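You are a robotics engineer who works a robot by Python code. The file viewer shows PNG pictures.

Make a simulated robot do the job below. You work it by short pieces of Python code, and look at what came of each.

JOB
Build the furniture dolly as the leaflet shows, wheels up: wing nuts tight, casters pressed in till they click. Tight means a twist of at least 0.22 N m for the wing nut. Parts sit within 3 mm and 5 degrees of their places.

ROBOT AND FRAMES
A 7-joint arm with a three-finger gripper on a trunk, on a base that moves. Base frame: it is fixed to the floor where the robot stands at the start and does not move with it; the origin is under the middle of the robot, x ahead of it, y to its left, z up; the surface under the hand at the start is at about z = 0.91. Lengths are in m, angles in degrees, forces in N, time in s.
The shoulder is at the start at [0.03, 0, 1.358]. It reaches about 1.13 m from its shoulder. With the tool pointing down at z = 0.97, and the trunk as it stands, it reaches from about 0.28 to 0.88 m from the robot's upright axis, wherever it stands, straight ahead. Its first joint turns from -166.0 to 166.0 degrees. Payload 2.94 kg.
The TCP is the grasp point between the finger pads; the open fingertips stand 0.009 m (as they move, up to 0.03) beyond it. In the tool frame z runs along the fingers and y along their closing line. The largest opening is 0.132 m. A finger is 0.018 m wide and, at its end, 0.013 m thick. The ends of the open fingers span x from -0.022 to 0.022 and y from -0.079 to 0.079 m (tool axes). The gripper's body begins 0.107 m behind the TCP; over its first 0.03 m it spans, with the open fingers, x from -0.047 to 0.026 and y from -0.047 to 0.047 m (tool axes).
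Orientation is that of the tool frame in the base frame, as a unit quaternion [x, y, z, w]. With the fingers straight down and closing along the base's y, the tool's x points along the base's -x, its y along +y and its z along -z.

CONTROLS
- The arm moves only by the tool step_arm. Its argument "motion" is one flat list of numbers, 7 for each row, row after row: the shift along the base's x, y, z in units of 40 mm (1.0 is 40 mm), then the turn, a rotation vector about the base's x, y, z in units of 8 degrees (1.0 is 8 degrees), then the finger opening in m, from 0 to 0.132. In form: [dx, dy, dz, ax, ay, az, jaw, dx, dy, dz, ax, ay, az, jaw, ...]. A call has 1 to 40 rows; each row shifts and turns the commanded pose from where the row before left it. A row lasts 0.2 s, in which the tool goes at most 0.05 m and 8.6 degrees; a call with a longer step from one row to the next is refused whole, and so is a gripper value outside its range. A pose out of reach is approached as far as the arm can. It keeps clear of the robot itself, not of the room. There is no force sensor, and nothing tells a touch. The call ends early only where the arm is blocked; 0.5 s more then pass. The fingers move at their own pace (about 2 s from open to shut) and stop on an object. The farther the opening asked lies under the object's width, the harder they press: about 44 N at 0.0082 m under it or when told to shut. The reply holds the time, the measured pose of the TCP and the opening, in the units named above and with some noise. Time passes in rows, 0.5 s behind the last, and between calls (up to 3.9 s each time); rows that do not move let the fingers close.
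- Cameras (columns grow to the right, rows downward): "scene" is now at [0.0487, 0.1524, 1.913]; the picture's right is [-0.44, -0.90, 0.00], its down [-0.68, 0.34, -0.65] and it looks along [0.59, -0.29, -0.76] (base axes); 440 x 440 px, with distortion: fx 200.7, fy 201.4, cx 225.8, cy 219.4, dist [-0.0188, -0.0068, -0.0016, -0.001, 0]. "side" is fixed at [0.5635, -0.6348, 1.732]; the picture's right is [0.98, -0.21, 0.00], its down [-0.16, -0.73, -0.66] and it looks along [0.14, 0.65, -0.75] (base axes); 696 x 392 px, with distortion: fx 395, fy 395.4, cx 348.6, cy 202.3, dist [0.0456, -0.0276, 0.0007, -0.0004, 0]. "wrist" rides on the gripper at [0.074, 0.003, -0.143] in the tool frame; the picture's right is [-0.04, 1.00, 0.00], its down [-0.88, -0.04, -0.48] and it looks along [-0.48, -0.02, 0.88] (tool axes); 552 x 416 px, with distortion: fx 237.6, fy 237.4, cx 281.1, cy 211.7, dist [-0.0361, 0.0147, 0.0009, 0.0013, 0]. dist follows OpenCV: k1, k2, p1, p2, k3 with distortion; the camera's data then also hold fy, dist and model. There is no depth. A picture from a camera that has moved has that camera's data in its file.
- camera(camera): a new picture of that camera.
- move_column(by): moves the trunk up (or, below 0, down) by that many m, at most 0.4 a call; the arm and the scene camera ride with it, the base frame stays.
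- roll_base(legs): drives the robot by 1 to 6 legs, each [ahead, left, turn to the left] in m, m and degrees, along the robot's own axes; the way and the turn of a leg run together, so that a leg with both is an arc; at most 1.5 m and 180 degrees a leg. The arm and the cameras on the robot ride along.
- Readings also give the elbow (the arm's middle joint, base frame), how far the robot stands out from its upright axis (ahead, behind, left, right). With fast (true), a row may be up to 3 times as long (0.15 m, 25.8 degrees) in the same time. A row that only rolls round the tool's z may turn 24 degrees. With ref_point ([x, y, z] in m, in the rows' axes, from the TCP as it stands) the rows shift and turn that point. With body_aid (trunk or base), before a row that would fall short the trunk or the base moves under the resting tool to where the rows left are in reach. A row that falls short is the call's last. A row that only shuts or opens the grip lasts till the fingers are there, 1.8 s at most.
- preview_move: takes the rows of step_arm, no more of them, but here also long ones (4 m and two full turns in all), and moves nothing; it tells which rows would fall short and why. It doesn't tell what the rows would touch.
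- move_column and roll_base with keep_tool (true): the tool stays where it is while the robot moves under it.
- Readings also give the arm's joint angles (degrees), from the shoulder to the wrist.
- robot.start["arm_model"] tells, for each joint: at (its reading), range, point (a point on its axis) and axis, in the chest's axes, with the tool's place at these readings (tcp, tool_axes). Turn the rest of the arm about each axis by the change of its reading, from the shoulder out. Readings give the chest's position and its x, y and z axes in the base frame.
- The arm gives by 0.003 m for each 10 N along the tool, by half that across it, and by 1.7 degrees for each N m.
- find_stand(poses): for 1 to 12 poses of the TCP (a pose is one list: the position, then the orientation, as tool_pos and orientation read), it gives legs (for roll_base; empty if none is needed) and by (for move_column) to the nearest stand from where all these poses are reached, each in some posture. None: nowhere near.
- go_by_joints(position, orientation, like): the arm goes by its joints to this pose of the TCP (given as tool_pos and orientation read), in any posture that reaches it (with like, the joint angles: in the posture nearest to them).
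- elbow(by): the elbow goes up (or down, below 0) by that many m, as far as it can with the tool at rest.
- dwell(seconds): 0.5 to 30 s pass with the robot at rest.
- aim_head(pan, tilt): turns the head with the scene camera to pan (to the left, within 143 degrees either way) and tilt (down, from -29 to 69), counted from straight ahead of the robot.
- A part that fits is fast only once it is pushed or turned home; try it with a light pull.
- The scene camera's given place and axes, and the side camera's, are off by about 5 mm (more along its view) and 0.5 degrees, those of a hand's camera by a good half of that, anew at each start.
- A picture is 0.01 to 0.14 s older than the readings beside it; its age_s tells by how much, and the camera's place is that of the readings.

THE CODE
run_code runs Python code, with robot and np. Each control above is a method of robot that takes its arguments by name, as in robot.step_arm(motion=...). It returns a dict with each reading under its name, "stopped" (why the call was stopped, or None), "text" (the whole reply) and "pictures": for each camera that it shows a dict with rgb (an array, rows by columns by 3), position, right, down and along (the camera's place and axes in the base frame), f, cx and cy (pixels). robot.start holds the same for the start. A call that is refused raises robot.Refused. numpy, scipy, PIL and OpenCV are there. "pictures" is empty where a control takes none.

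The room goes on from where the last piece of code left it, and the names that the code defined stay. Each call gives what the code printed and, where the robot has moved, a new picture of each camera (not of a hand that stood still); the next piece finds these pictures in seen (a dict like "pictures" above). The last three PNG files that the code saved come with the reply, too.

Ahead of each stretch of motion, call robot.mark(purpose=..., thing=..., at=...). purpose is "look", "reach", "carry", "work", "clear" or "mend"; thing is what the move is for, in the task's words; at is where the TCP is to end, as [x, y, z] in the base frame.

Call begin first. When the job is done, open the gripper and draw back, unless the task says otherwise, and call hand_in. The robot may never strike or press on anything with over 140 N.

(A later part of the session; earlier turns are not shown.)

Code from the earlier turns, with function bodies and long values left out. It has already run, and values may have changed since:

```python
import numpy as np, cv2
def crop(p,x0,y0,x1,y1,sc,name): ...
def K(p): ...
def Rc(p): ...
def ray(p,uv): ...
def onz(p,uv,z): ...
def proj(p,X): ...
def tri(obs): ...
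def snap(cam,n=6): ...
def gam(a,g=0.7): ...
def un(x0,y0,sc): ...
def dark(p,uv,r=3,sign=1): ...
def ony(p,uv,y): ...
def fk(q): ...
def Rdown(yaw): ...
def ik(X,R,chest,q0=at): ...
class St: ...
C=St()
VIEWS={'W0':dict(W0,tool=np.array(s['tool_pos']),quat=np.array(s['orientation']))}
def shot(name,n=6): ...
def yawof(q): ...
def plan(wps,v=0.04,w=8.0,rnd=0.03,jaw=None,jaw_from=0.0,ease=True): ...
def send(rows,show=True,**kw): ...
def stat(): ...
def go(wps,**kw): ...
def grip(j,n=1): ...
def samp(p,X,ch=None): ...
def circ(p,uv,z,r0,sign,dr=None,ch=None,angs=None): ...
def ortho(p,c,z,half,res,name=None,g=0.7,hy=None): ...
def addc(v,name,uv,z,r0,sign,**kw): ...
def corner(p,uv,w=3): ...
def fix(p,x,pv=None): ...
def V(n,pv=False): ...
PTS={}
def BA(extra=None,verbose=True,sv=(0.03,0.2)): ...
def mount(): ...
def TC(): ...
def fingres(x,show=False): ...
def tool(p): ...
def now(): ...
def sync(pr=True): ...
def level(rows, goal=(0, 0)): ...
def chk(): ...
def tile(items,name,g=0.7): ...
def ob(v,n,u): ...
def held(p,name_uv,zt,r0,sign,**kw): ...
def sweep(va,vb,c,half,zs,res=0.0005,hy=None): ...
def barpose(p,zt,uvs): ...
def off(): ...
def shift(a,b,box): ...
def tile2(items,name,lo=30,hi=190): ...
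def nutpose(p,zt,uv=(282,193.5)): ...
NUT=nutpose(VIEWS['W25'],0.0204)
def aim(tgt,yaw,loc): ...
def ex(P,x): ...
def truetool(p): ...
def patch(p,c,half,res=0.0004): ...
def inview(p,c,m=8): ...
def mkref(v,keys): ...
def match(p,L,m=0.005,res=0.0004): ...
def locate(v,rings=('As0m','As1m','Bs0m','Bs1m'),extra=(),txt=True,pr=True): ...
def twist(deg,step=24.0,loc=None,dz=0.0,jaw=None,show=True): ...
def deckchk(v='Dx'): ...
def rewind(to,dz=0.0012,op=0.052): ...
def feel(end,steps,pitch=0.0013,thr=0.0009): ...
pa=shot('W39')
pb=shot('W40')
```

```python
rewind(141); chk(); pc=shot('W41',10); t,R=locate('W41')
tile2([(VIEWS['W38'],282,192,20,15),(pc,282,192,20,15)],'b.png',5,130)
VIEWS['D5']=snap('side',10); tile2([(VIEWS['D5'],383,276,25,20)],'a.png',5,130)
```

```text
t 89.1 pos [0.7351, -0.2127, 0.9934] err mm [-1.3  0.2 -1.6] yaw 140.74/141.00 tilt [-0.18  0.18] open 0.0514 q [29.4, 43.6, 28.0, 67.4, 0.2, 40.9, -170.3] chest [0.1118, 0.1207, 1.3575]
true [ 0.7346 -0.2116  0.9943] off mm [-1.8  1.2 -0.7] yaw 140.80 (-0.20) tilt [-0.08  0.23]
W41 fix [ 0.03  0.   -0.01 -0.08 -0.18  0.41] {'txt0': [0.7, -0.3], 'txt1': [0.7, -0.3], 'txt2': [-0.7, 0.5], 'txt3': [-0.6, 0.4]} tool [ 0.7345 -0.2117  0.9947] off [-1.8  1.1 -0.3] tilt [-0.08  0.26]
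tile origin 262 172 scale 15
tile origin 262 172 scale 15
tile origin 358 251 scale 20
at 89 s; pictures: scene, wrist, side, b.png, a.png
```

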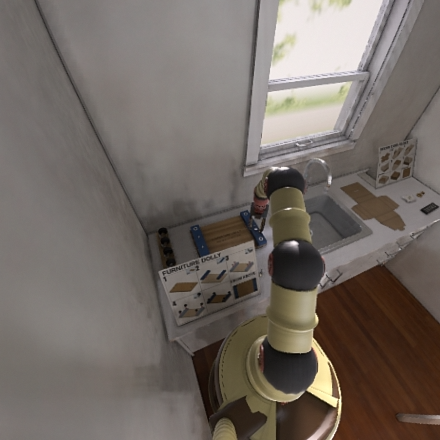

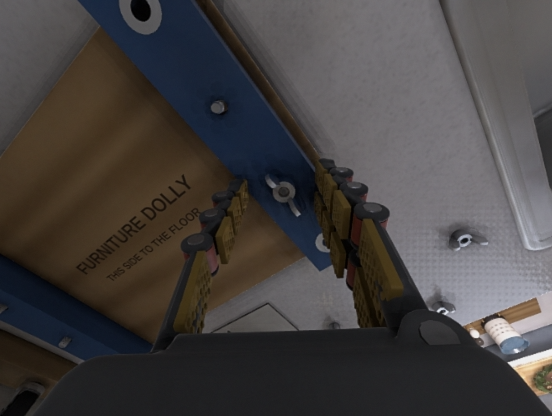

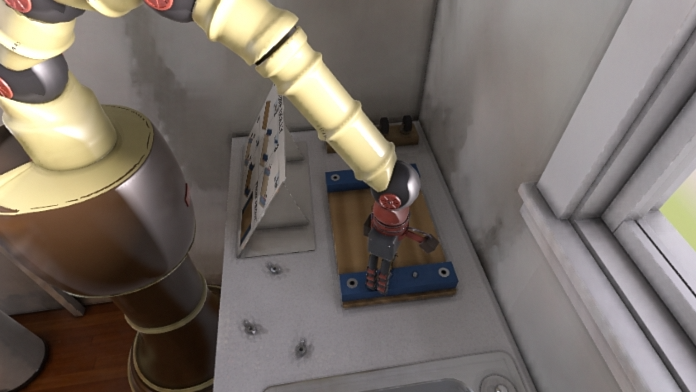

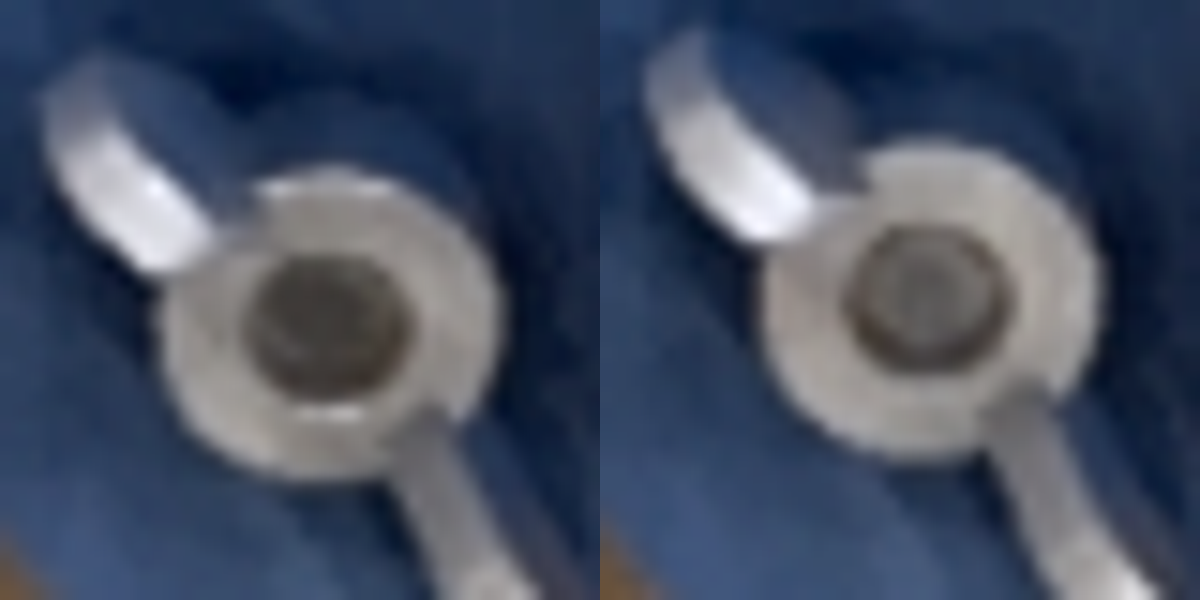

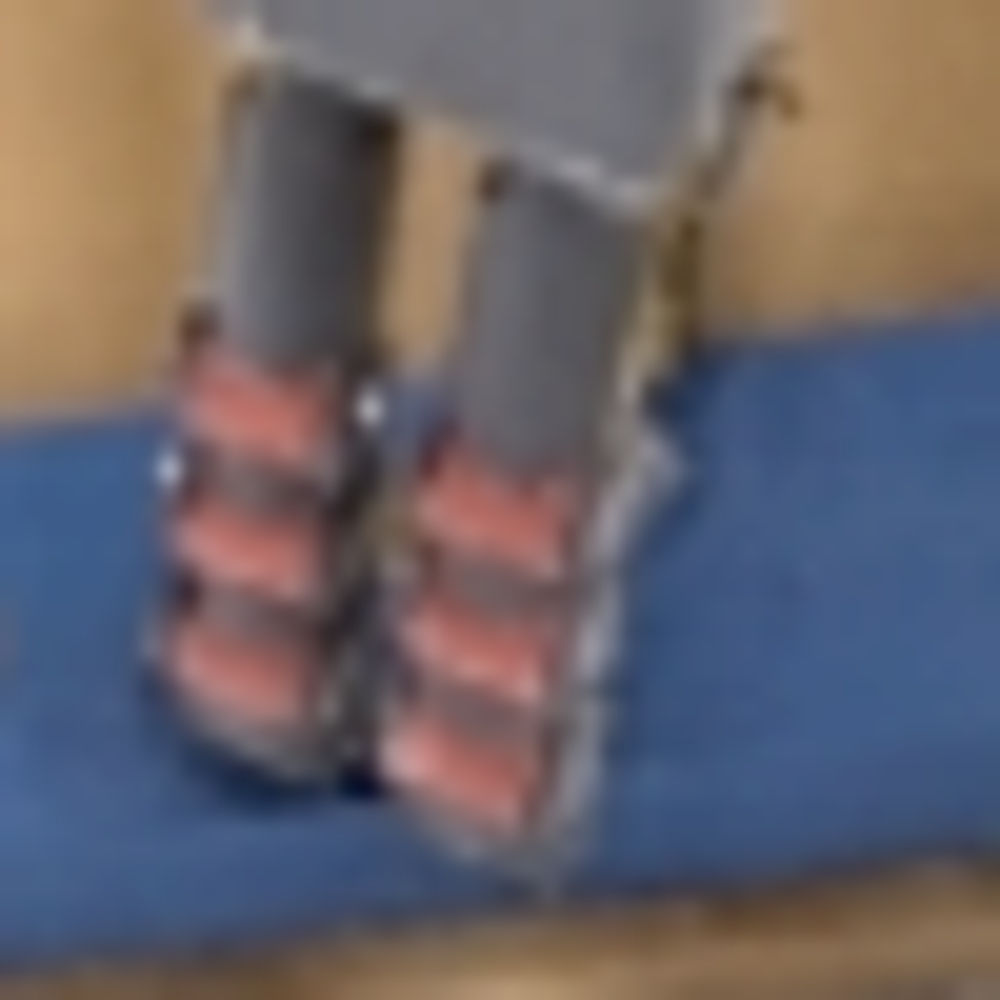

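```python
grip(0.0,1); pa=shot('W42')
if C.last['opening']<0.0165: print(feel(-199,[48]))
pb=shot('W43'); deckchk()
tile2([(pa,282,193,35,8),(pb,282,193,35,8)],'a.png',10,150)
```

```text
t 90.5 pos [0.7337, -0.2125, 0.9935] err mm [-2.7  0.4 -1.5] yaw 140.85/141.00 tilt [-0.39  0.26] open 0.0152 q [29.4, 43.8, 27.9, 67.2, 0.2, 41.3, -170.2] chest [0.1121, 0.1185, 1.357]
yaw 93 lag 0.65 open 0.0152 z 0.9934 [-3.5  0.2 -1.4] [0.01 0.37] None
yaw 45 lag 1.57 open 0.0197 z 0.9930 [-2.4  2.8 -1.6] [ 0.39 -0.07] None
True
deck {'As0m': [0.4, 0.3], 'As1m': [0.9, 0.5], 'Bs0m': [-0.0, 0.5], 'Bs1m': None}
tile origin 247 158 scale 8
tile origin 247 158 scale 8
at 92 s; pictures: scene, wrist, side, a.png
```

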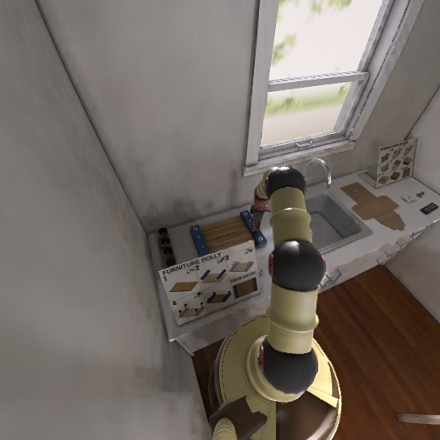

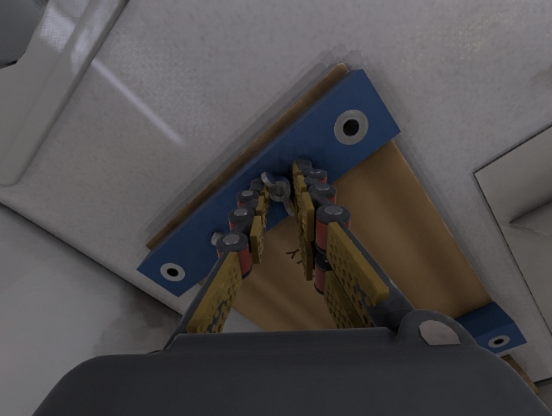

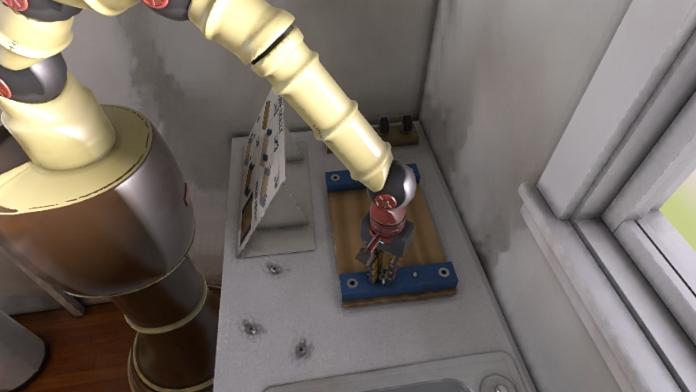

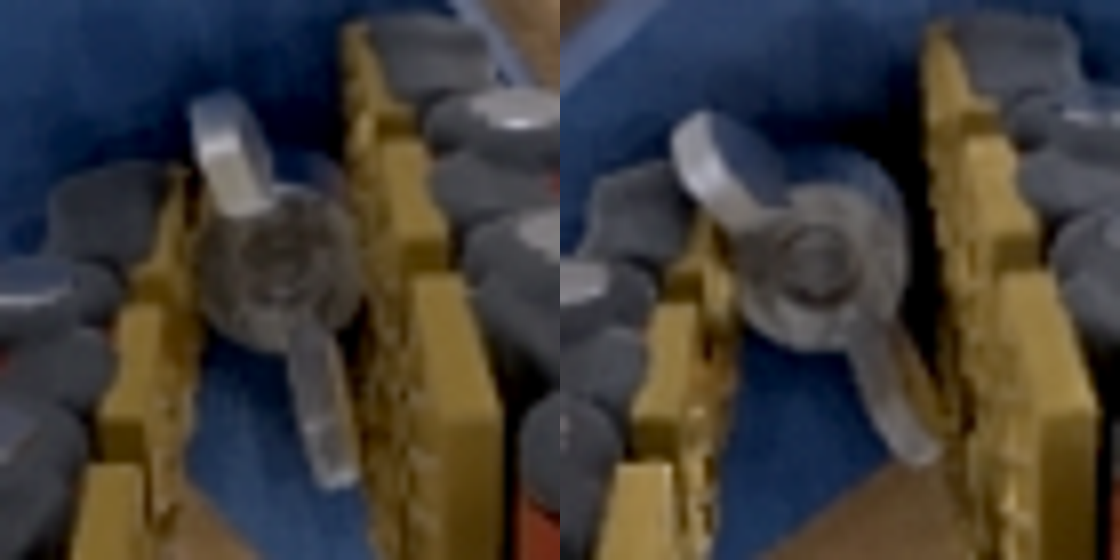

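```python
C.p=C.p+np.array([-0.0014,-0.0003,-0.0007])
x,y,z=C.p
robot.mark(purpose='clear',thing='first wing nut',at=[x,y,1.03])
grip(0.034,1); p=shot('W44')
n=PTS['n4']; yn=64.3
tx,ty=aim(n,yn,NUT)
robot.mark(purpose='reach',thing='second wing nut',at=[tx,ty,0.942])
go([(x,y,1.035,C.yaw),(tx+0.02,ty+0.01,1.02,yn),(tx,ty,0.985,yn),(tx,ty,0.9435,yn)],v=0.035,rnd=0.025)
chk(); p=shot('W45')
tile2([(VIEWS['W44'],282,190,35,8),(p,282,190,35,8)],'a.png',20,190)
print('want hub at',((proj(TC(),[NUT[0],NUT[1],now()[0][2]-0.9215])[0]+.5-(247,155))*8-.5).round(0)+[560,0])
```

```text
t 93.3 pos [0.735, -0.2148, 0.9942] err mm [ 0.5 -0.3  0.3] yaw 44.82/45.00 tilt [0.06 0.15] open 0.0336 q [29.5, 43.5, 28.1, 67.4, 0.3, 40.7, -74.6] chest [0.1112, 0.1208, 1.3568]
t 95.8 pos [0.5365, -0.3146, 0.9448] err mm [-0.3 -1.8  1.3] yaw 64.01/64.30 tilt [0.1  0.06] open 0.0336 q [47.7, 36.6, 36.6, 79.0, 0.5, 27.4, -112.1] chest [0.1097, 0.1192, 1.3574]
true [ 0.5354 -0.3157  0.9446] off mm [-1.3 -3.   1.1] yaw 64.01 (-0.29) tilt [0.13 0.02]
tile origin 247 155 scale 8
tile origin 247 155 scale 8
want hub at [845. 301.]
at 96 s; pictures: scene, wrist, side, a.png
```

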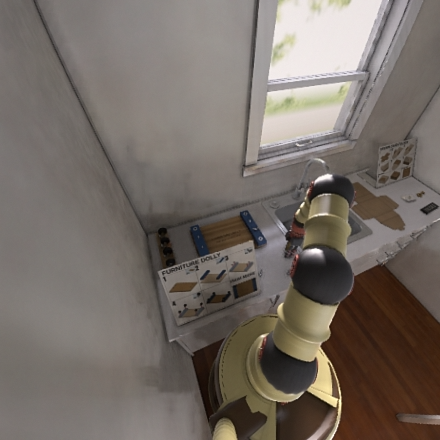

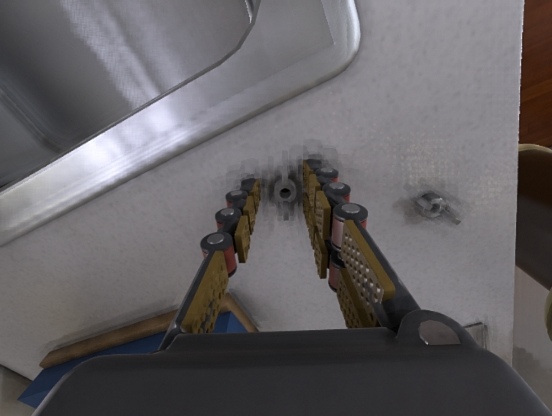

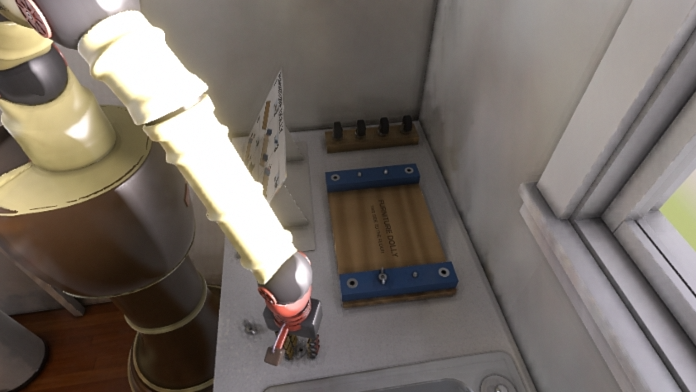

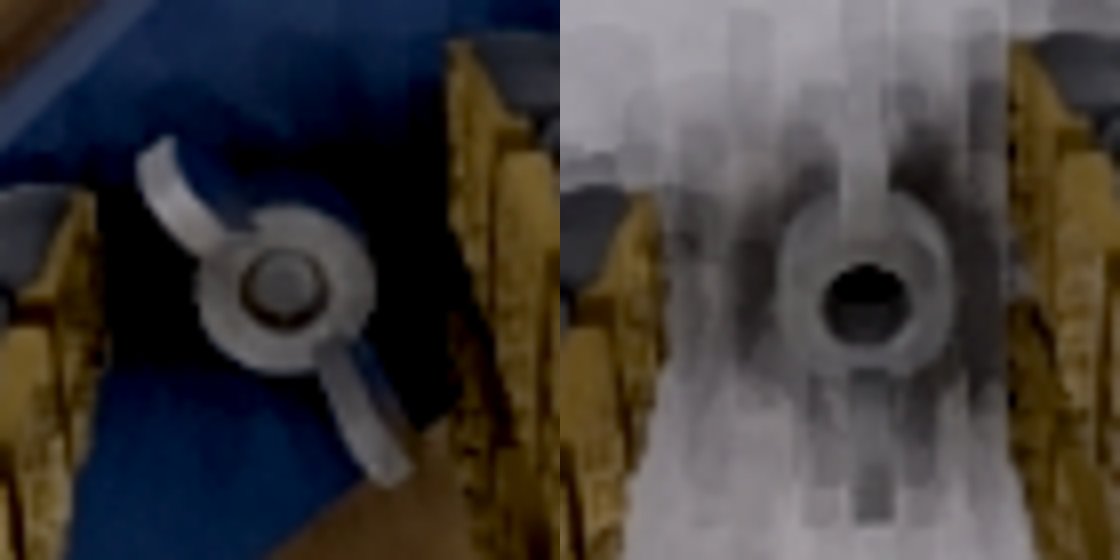

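```python
send([[0,0,-0.0015/.04,0,0,0,0.0],[0,0,0,0,0,0,0.0]]); chk(); pa=shot('W46'); zt=now()[0][2]-0.9215; print(zt)
N2=nutpose(pa,zt,uv=(282,192))
assert 0.013<C.last['opening']<0.018
YS=143
tx,ty=aim(PTS['tA1'],YS,NUT)
robot.mark(purpose='carry',thing='second wing nut to the far stud of the first bar',at=[tx,ty,0.998])
x,y,z=C.p
go([(x,y,0.985,C.yaw+5),(x+0.07,y+0.02,1.03,90),(tx-0.01,ty-0.003,1.035,YS-3),(tx,ty,1.0085,YS)],v=0.035,w=8.4,rnd=0.03)
chk(); p=shot('W47'); t,R=locate('W47'); X=t+R@(N2+[0,0,0.0105]); print(((PTS['tA1']-X)*1000).round(1))
tile2([(pa,282,190,35,8),(p,282,190,35,8)],'a.png',10,150)
```

```text
t 96.8 pos [0.5367, -0.3135, 0.9417] err mm [-0.1 -0.7 -0.3] yaw 64.01/64.30 tilt [0.1  0.06] open 0.0157 q [47.5, 36.9, 36.7, 78.9, 0.5, 27.2, -111.9] chest [0.1097, 0.1191, 1.3574]
true [ 0.5368 -0.3129  0.9424] off mm [ 0.1 -0.1  0.4] yaw 64.03 (-0.27) tilt [0.18 0.08]
0.02088197281300075
nut hole [-0.4   0.72 20.88] 4.16 0.07
t 99.7 pos [0.8093, -0.2189, 1.0089] err mm [1.4 0.3 0.4] yaw 142.80/143.00 tilt [0.04 0.11] open 0.0157 q [27.1, 52.6, 21.7, 55.3, 0.3, 50.2, -170.0] chest [0.1129, 0.1198, 1.3568]
true [ 0.8086 -0.2199  1.0102] off mm [ 0.7 -0.7  1.7] yaw 142.70 (-0.30) tilt [-0.01  0.28]
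W47 fix [ 0.02 -0.02  0.01  1.31 -0.44  0.79] {'As1m': [-0.1, -0.1], 'txt0': [0.6, 0.2], 'txt1': [0.7, -0.0], 'txt2': [-0.6, 0.4], 'txt3': [-0.3, 0.3]} tool [ 0.8099 -0.2203  1.011 ] off [ 2.  -1.1  2.5] tilt [0.01 0.3 ]
[ -2.1   0.7 -11.3]
tile origin 247 155 scale 8
tile origin 247 155 scale 8
at 100 s; pictures: scene, wrist, side, a.png
```

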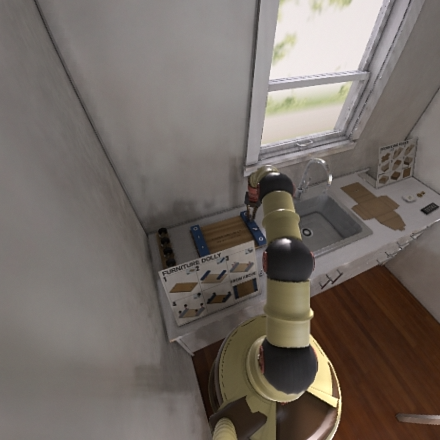

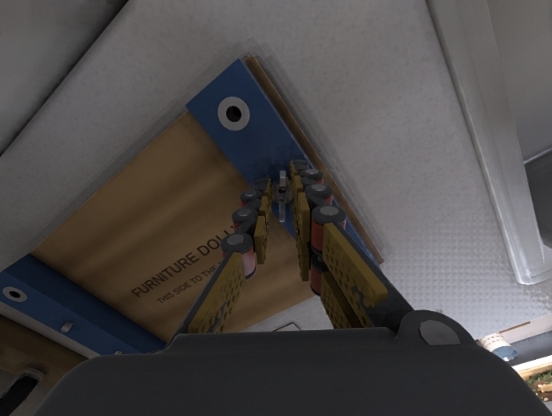

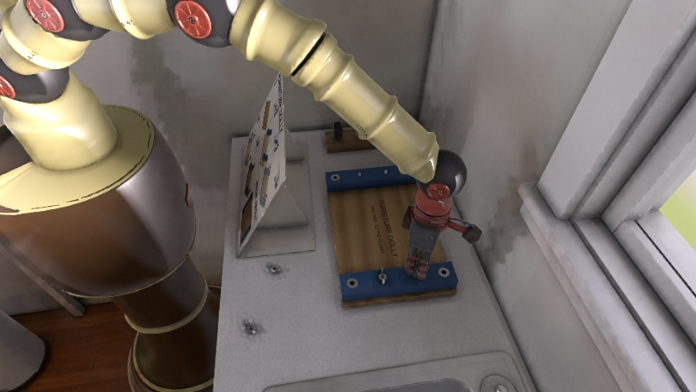

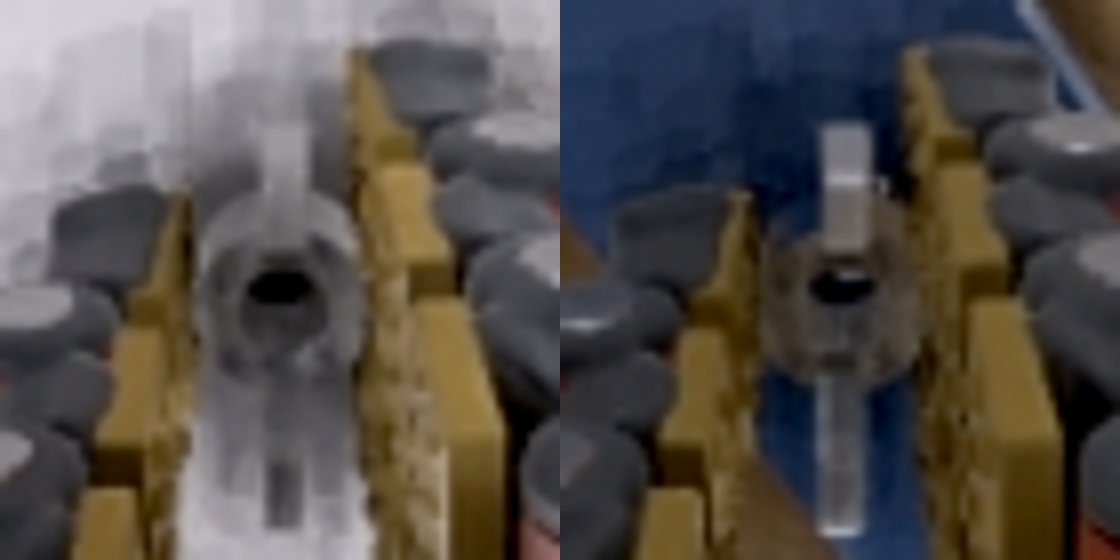

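```python
x,y,z=C.p
go([(x-0.0017,y+0.0006,z-0.008,C.yaw)],v=0.005); chk(); p=shot('W48')
t,R=locate('W48'); X=t+R@(N2+[0,0,0.0105]); print(((PTS['tA1']-X)*1000).round(1))
tile2([(VIEWS['W27'],282,192,15,20),(p,282,192,15,20)],'b.png',5,130)
```

```text
t 100.3 pos [0.8093, -0.2183, 1.0006] err mm [3.1 0.3 0.1] yaw 142.70/143.00 tilt [-0.18  0.18] open 0.0157 q [27.1, 53.1, 21.9, 55.2, 0.3, 49.6, -169.9] chest [0.1129, 0.1198, 1.3568]
true [ 0.8078 -0.2178  1.0005] off mm [1.6 0.8 0. ] yaw 142.69 (-0.31) tilt [0.02 0.19]
W48 fix [ 0.05  0.04 -0.03 -0.08 -1.87  3.07] {'As1m': [0.1, -0.1], 'txt0': [0.3, 0.3], 'txt1': [0.3, 0.2], 'txt2': [-0.9, 0.7], 'txt3': [-0.8, 0.6]} tool [ 0.8076 -0.2195  1.0037] off [ 1.4 -0.9  3.2] tilt [-0.01  0.24]
[ 0.2 -0.  -4. ]
tile origin 267 177 scale 20
tile origin 267 177 scale 20
at 100 s; pictures: scene, wrist, side, b.png
```

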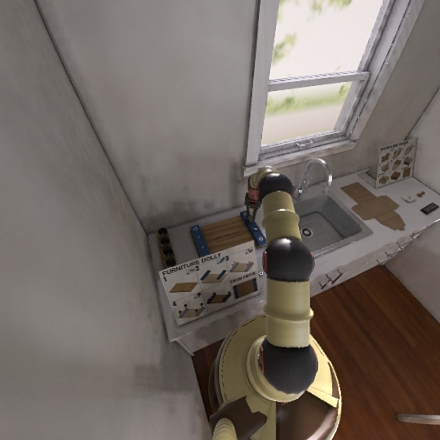

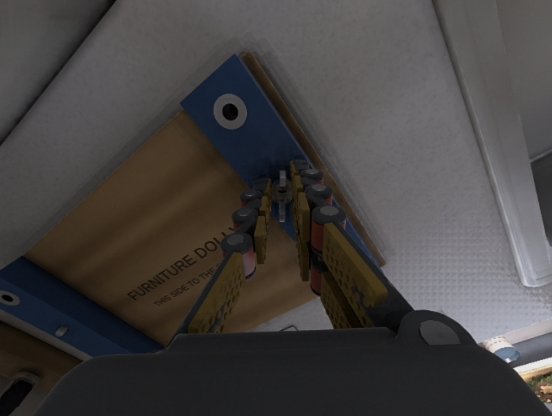

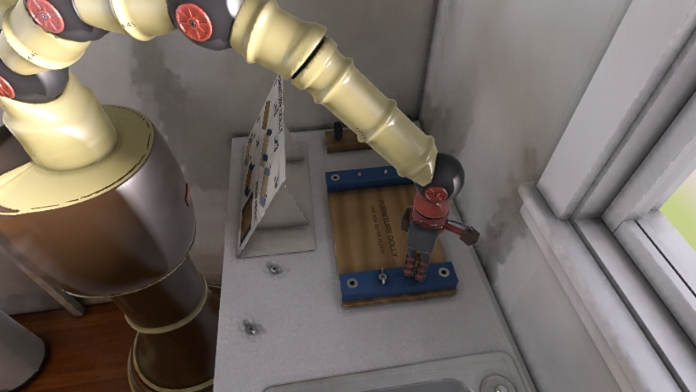

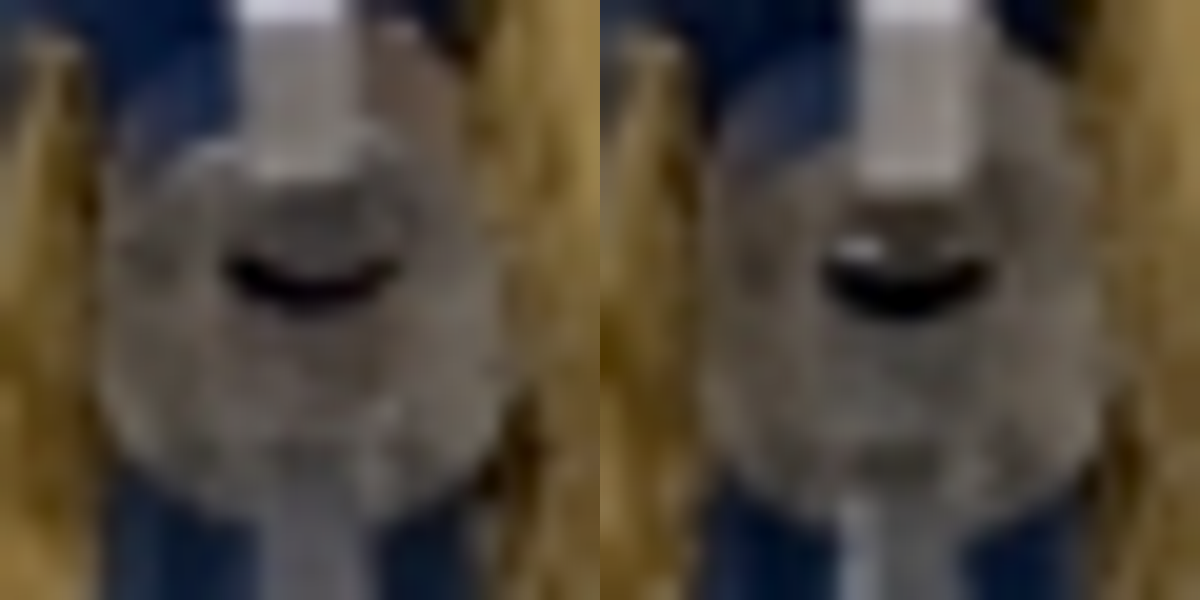

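```python
x,y,z=C.p
go([(x+0.0001,y,z-0.0075,C.yaw)],v=0.004); chk(); p=shot('W49')
t,R=locate('W49'); X=t+R@(N2+[0,0,0.0105]); print(((PTS['tA1']-X)*1000).round(1))
tile2([(VIEWS['W28'],282,192,15,20),(p,282,192,15,20)],'b.png',5,130)
```

```text
t 100.9 pos [0.8099, -0.2198, 0.9967] err mm [ 3.6 -1.2  3.7] yaw 142.66/143.00 tilt [ 0. -0.] open 0.0157 q [27.1, 53.4, 22.0, 55.0, 0.2, 49.0, -169.8] chest [0.1125, 0.1197, 1.3568]
true [ 0.8076 -0.2202  0.9986] off mm [ 1.3 -1.6  5.6] yaw 142.61 (-0.39) tilt [ 0.23 -0.03]
W49 fix [ 0.06  0.   -0.01  0.68 -0.11  1.58] {'As1m': [-0.0, -0.1], 'txt0': [0.5, 0.2], 'txt1': [0.5, 0.0], 'txt2': [-0.7, 0.5], 'txt3': [-0.6, 0.3]} tool [ 0.8083 -0.2202  1.0003] off [ 2.  -1.6  7.3] tilt [0.23 0.03]
[-0.6  0.8 -0.6]
tile origin 267 177 scale 20
tile origin 267 177 scale 20
at 101 s; pictures: scene, wrist, side, b.png
```

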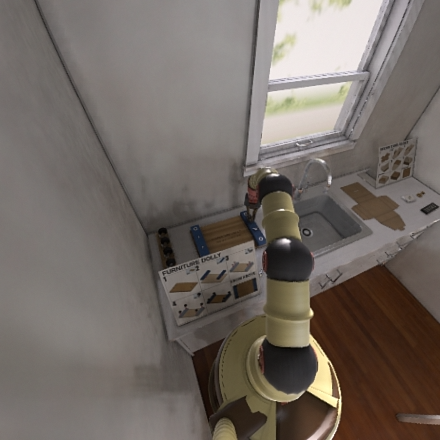

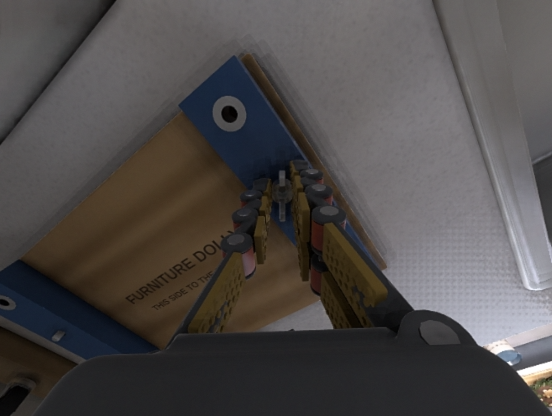

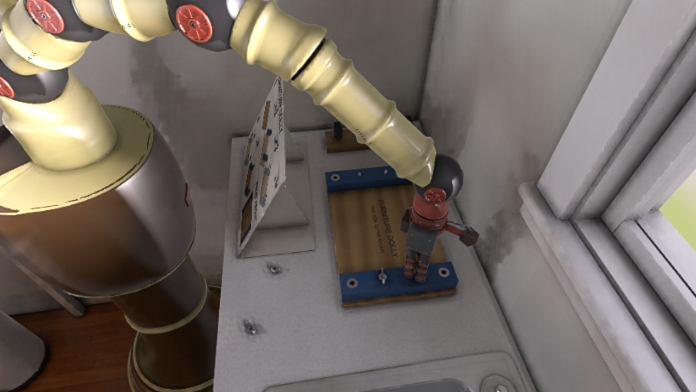

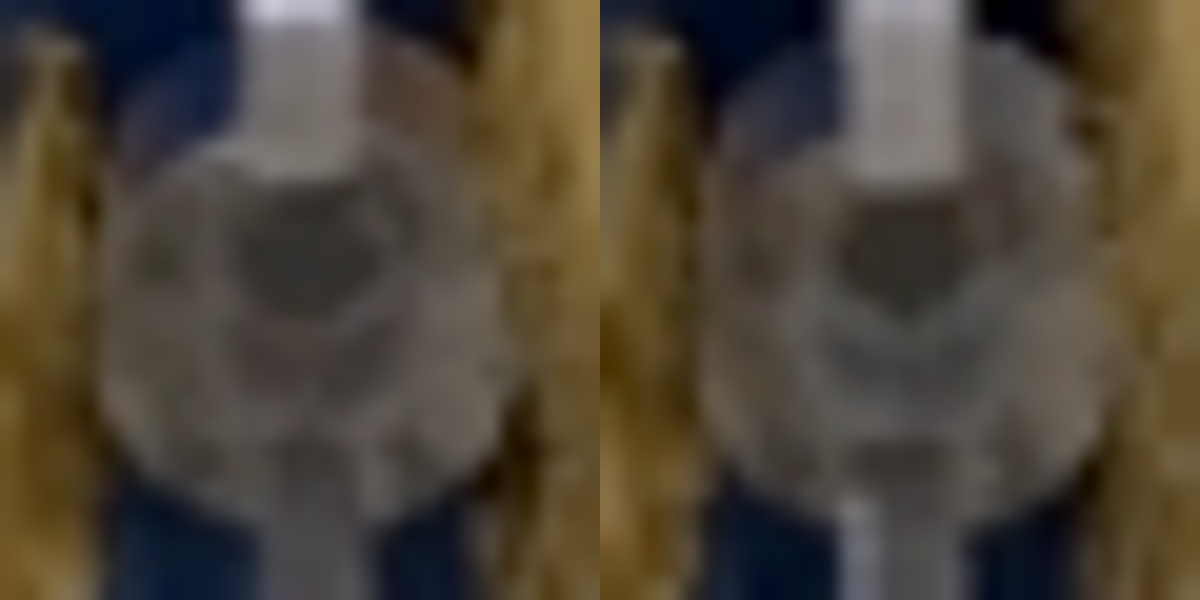

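```python
robot.mark(purpose='work',thing='second wing nut (screw it down)',at=[0.8071,-0.2197,0.992])
rows=[];y=C.yaw
def twrows(y,degs,dz=0.0,jaw=0.0):
    rows=[];T=sum(degs)
    for d_ in degs:
        d=(Rdown(y)-Rdown(y+d_))@NUT; rows.append([d[0]/.04,d[1]/.04,dz*d_/T/.04,0,0,d_/8,jaw]); y+=d_
    return rows
send(twrows(C.yaw,[-10,-15,-18,-20]+[-(143+197-63)/12]*12)); chk(); pa=shot('W50'); deckchk()
tile2([(VIEWS['W30'],282,192,15,20),(pa,282,192,15,20)],'a.png',5,130)
```

```text
t 104.5 pos [0.8084, -0.22, 0.9954] err mm [ 2.3 -1.6  2.4] yaw 162.98/-197.00 tilt [0.24 0.08] open 0.0151 q [27.1, 53.5, 22.1, 55.0, 0.4, 48.8, 169.7] chest [0.1111, 0.1208, 1.3573]
true [ 0.8075 -0.2199  0.9954] off mm [ 1.4 -1.5  2.4] yaw -197.13 (-0.13) tilt [0.35 0.07]
deck {'As0m': [0.0, 0.3], 'As1m': [0.7, 0.6], 'Bs0m': [-0.1, 0.5], 'Bs1m': None}
tile origin 267 177 scale 20
tile origin 267 177 scale 20
at 105 s; pictures: scene, wrist, side, a.png
```

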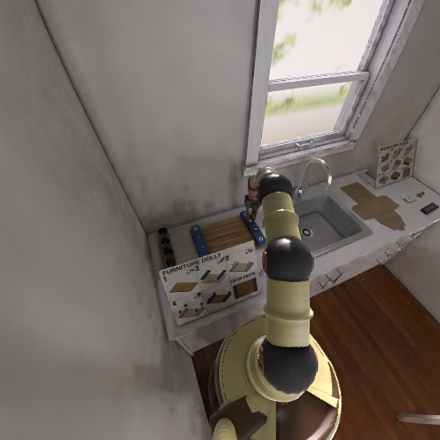

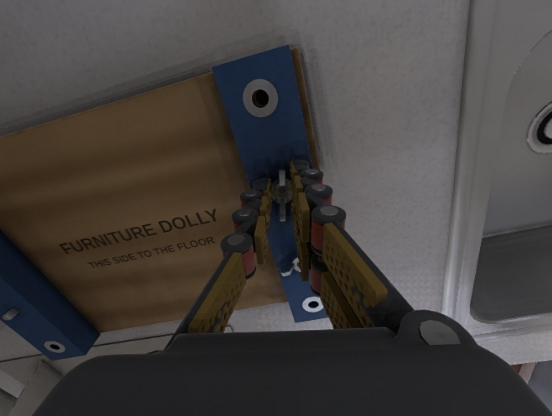

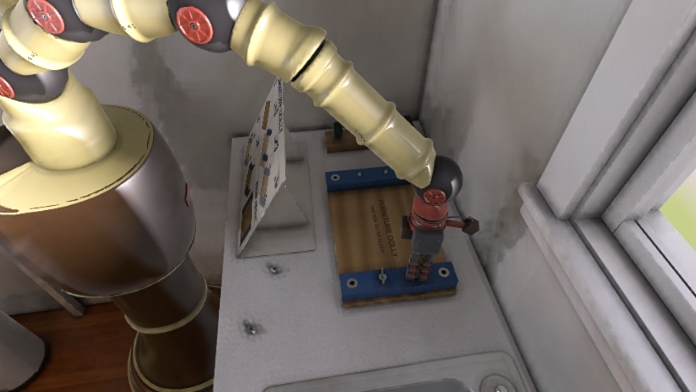

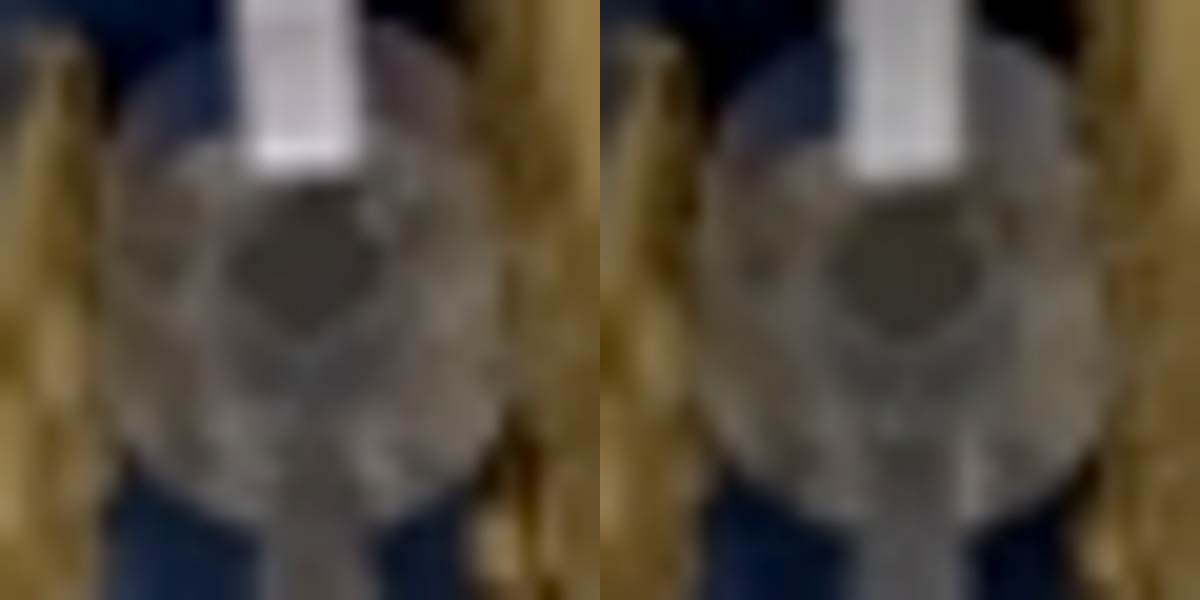

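```python
def cycle(hi,lo,dzup=0.0012,op=0.052):
    y=C.yaw; n=int(np.ceil((hi-y)/24)); m=int(np.ceil((hi-lo)/24))
    rows=[[0,0,0,0,0,0,op]]+twrows(y,[(hi-y)/n]*n,dzup,op)+[[0,0,0,0,0,0,0.0]]+twrows(hi,[(lo-hi)/m]*m,-0.0012,0.0)
    send(rows); chk()
cycle(143,-197,dzup=0.001); pa=shot('W51')
if C.last['opening']<0.0165:
    cycle(143,-197); pb=shot('W52'); deckchk()
    tile2([(pa,282,193,35,8),(pb,282,193,35,8)],'a.png',10,150)
    if C.last['opening']<0.0165:
        rewind(143); pc=shot('W53',10); tile2([(VIEWS['W38'],282,192,20,15),(pc,282,192,20,15)],'b.png',5,130)
```

```text
t 113.9 pos [0.8038, -0.2184, 0.992] err mm [-2.3 -0.  -0.8] yaw 162.62/-197.00 tilt [-0.55  0.2 ] open 0.016 q [27.0, 54.3, 21.8, 54.5, -0.2, 49.8, 170.6] chest [0.1105, 0.1194, 1.3568]
true [ 0.8039 -0.2181  0.9926] off mm [-2.1  0.3 -0.2] yaw -197.48 (-0.48) tilt [-0.53  0.17]
t 123.0 pos [0.8034, -0.2187, 0.9916] err mm [-2.7 -0.3 -1.2] yaw 162.51/-197.00 tilt [-0.55  0.2 ] open 0.016 q [27.0, 54.1, 22.0, 54.6, -0.1, 49.6, 170.6] chest [0.1099, 0.1192, 1.3576]
true [ 0.8025 -0.2197  0.992 ] off mm [-3.5 -1.3 -0.8] yaw -197.59 (-0.59) tilt [-0.55  0.08]
deck {'As0m': [-2.5, 1.0], 'As1m': [-1.8, -0.1], 'Bs0m': [-0.4, 0.8], 'Bs1m': None}
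tile origin 247 158 scale 8
tile origin 247 158 scale 8
t 127.5 pos [0.8066, -0.2173, 0.9935] err mm [ 0.3  1.3 -0.5] yaw 143.27/143.00 tilt [-0.22  0.43] open 0.0517 q [27.0, 53.7, 22.1, 54.8, 0.3, 49.4, -170.3] chest [0.1127, 0.1202, 1.3577]
tile origin 262 172 scale 15
tile origin 262 172 scale 15
at 128 s; pictures: scene, wrist, side, a.png, b.png
```

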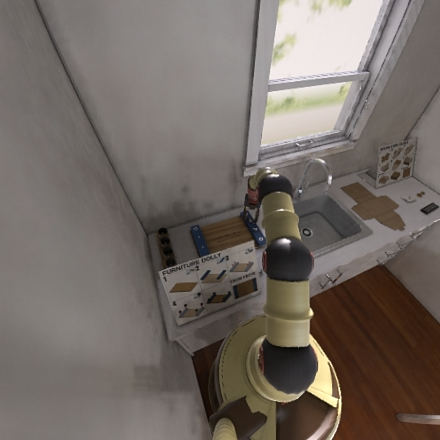

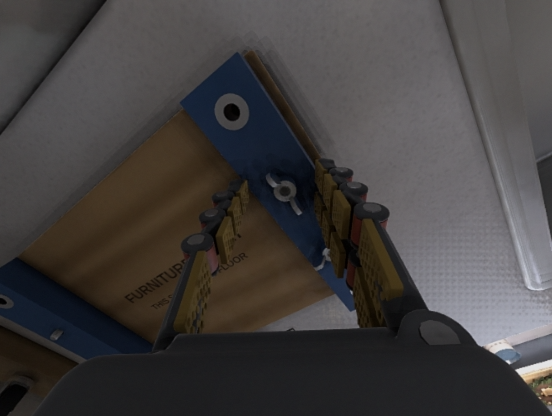

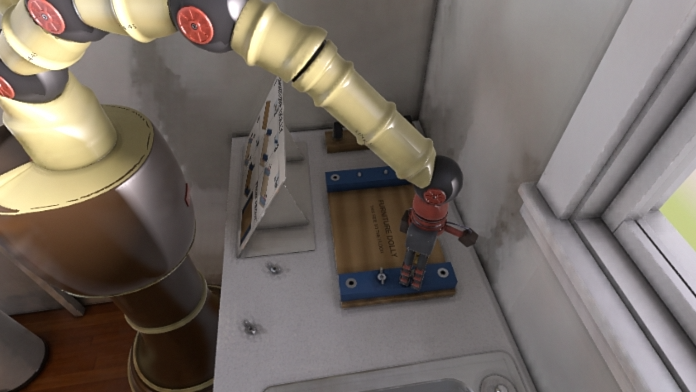

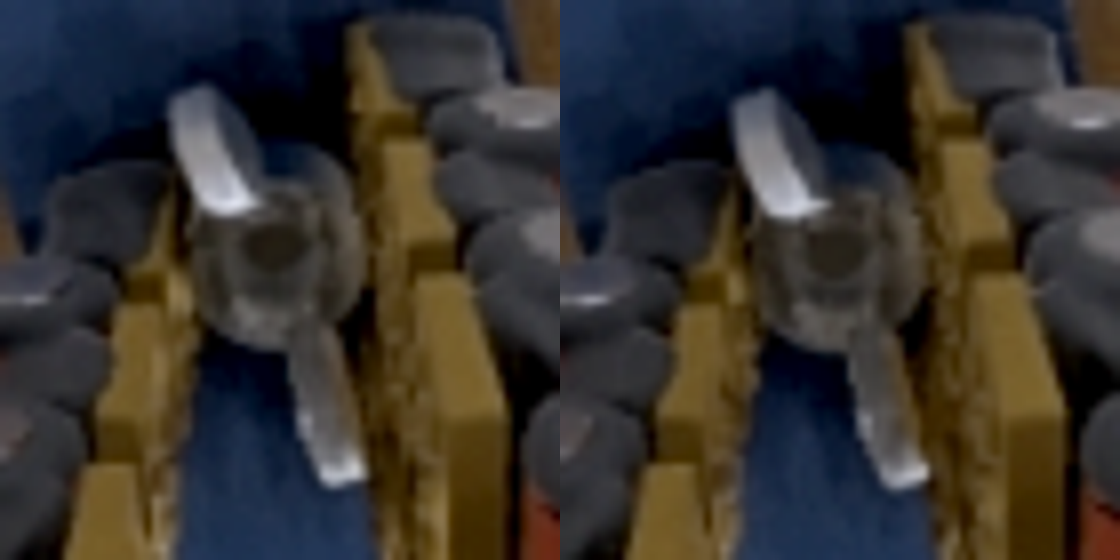

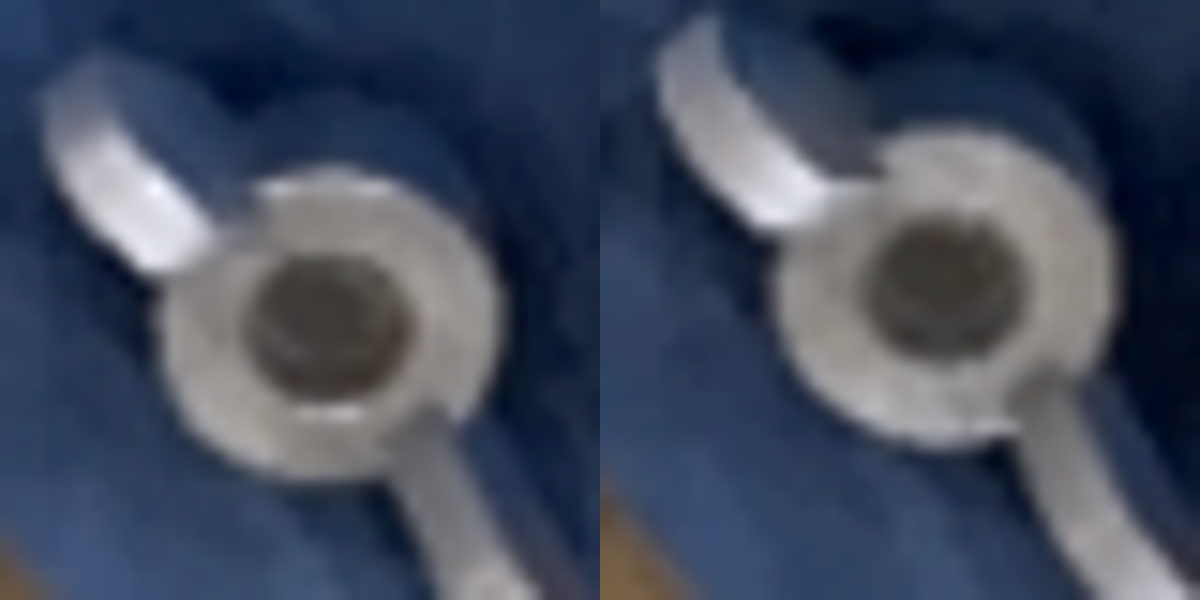

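```python
def centre_close(p,hubz,uv=(283,192)):
    t,y,tl=now(); zt=t[2]+0.0007-hubz
    q=TC(); q['rgb']=p['rgb']; uv=dark(p,uv,6)
    u,rr,e,c=circ(q,uv,zt,0.0041,1,dr=0.0018)
    d=Rdown(C.yaw)@np.r_[(c-NUT)[:2],0]; print('hole',(c*1000).round(1),round(rr*1000,1),round(e,2),'shift',(d*1000).round(1))
    if np.linalg.norm(d)>0.004 or e>0.3 : print('no shift'); d=d*0
    d=d*0.85
    send([[d[0]/.04,d[1]/.04,0,0,0,0,0.0],[0,0,0,0,0,0,0.0]])
centre_close(VIEWS['W53'],0.9713); pa=shot('W54')
print(feel(-197,[240,50,50])); pb=shot('W55'); deckchk()
tile2([(pa,282,193,35,8),(pb,282,193,35,8)],'a.png',10,150)
```

```text
hole [ 0.1  2.7 24.2] 4.2 0.05 shift [-0.7 -1.7  0. ]
t 128.7 pos [0.8054, -0.2186, 0.9926] err mm [-0.3  1.5 -1.4] yaw 143.17/143.00 tilt [-0.    0.36] open 0.0155 q [27.3, 53.7, 22.1, 54.9, 0.5, 49.3, -170.6] chest [0.1126, 0.12, 1.3576]
yaw -97 lag -0.40 open 0.0149 z 0.9940 [ 1.  -0.8  0.8] [-0.37 -0.17] None
yaw -147 lag -0.53 open 0.0149 z 0.9942 [-0.  -1.   1.2] [-0.28  0.06] None
yaw -197 lag -0.13 open 0.0149 z 0.9924 [ 0.5  0.2 -0.3] [-0.16  0.38] None
False
deck {'As0m': [-1.9, 0.9], 'As1m': [-1.4, -0.0], 'Bs0m': [-0.3, 0.7], 'Bs1m': None}
tile origin 247 158 scale 8
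tile origin 247 158 scale 8
at 133 s; pictures: scene, wrist, side, a.png
```

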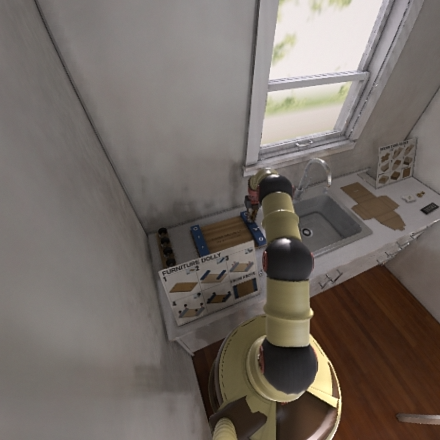

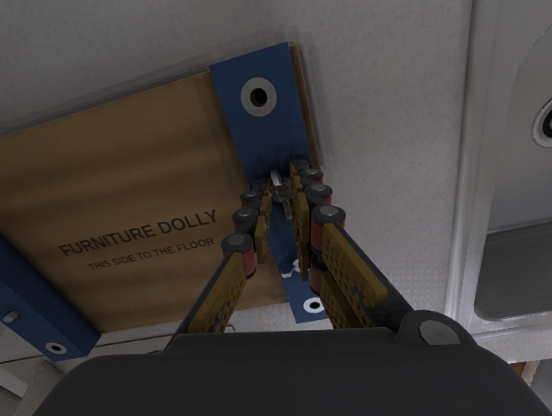

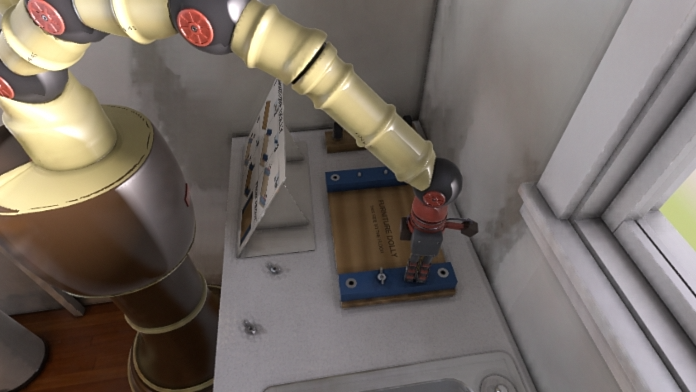

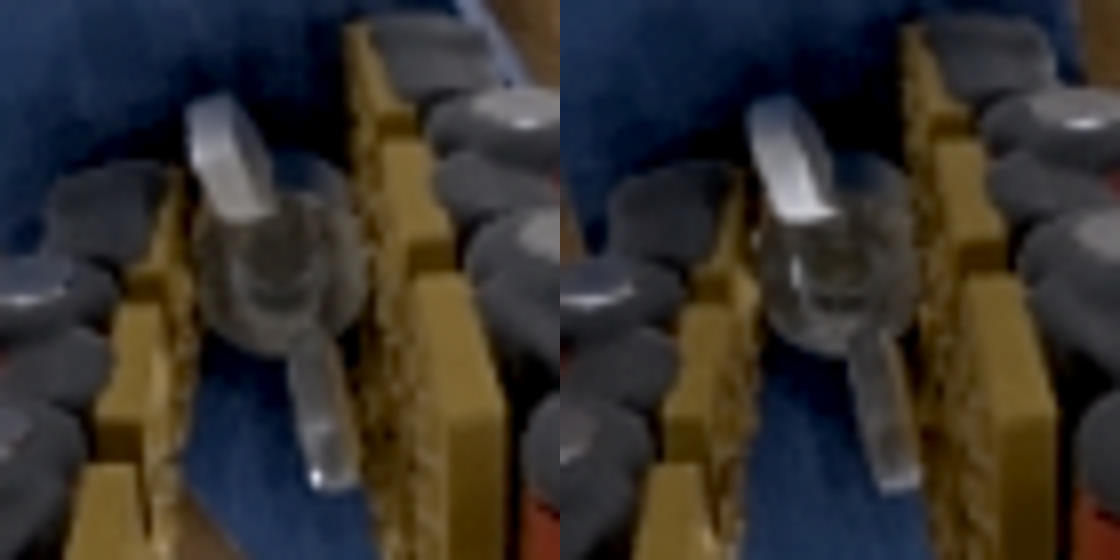

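```python
rewind(-12,dz=0.001); pc=shot('W56'); centre_close(pc,0.9701); pa=shot('W57')
print(feel(-197,[48,24])); pb=shot('W58'); deckchk()
tile2([(pc,282,193,25,8),(pa,282,193,25,8),(pb,282,193,25,8)],'a.png',10,150)
```

```text
t 136.2 pos [0.8055, -0.2216, 0.9949] err mm [ 1.2 -0.2  1.1] yaw -12.17/-12.00 tilt [ 0.2  -0.25] open 0.0521 q [27.3, 53.2, 22.4, 55.3, 0.0, 48.4, -15.2] chest [0.1127, 0.1201, 1.357]
hole [-0.3  2.  25.3] 4.5 0.07 shift [0.1 1.1 0. ]
t 137.4 pos [0.8047, -0.2191, 0.9941] err mm [0.3 1.3 0.3] yaw -12.06/-12.00 tilt [0.13 0.1 ] open 0.0157 q [27.3, 53.3, 22.4, 55.4, 0.2, 48.5, -15.3] chest [0.1128, 0.1206, 1.357]
yaw -60 lag -0.17 open 0.0157 z 0.9930 [ 1.7  0.7 -0.6] [0.14 0.09] None
yaw -84 lag 0.12 open 0.0152 z 0.9933 [ 2.1 -0.2 -0.2] [-0.27 -0.31] None
yaw -108 lag 1.38 open 0.0154 z 0.9926 [ 0.5 -1.2 -0.8] [-1.09 -0.15] None
True
deck {'As0m': [-2.7, 1.1], 'As1m': [-2.1, -0.3], 'Bs0m': [-0.3, 0.6], 'Bs1m': None}
tile origin 257 168 scale 8
tile origin 257 168 scale 8
tile origin 257 168 scale 8
at 139 s; pictures: scene, wrist, side, a.png
```

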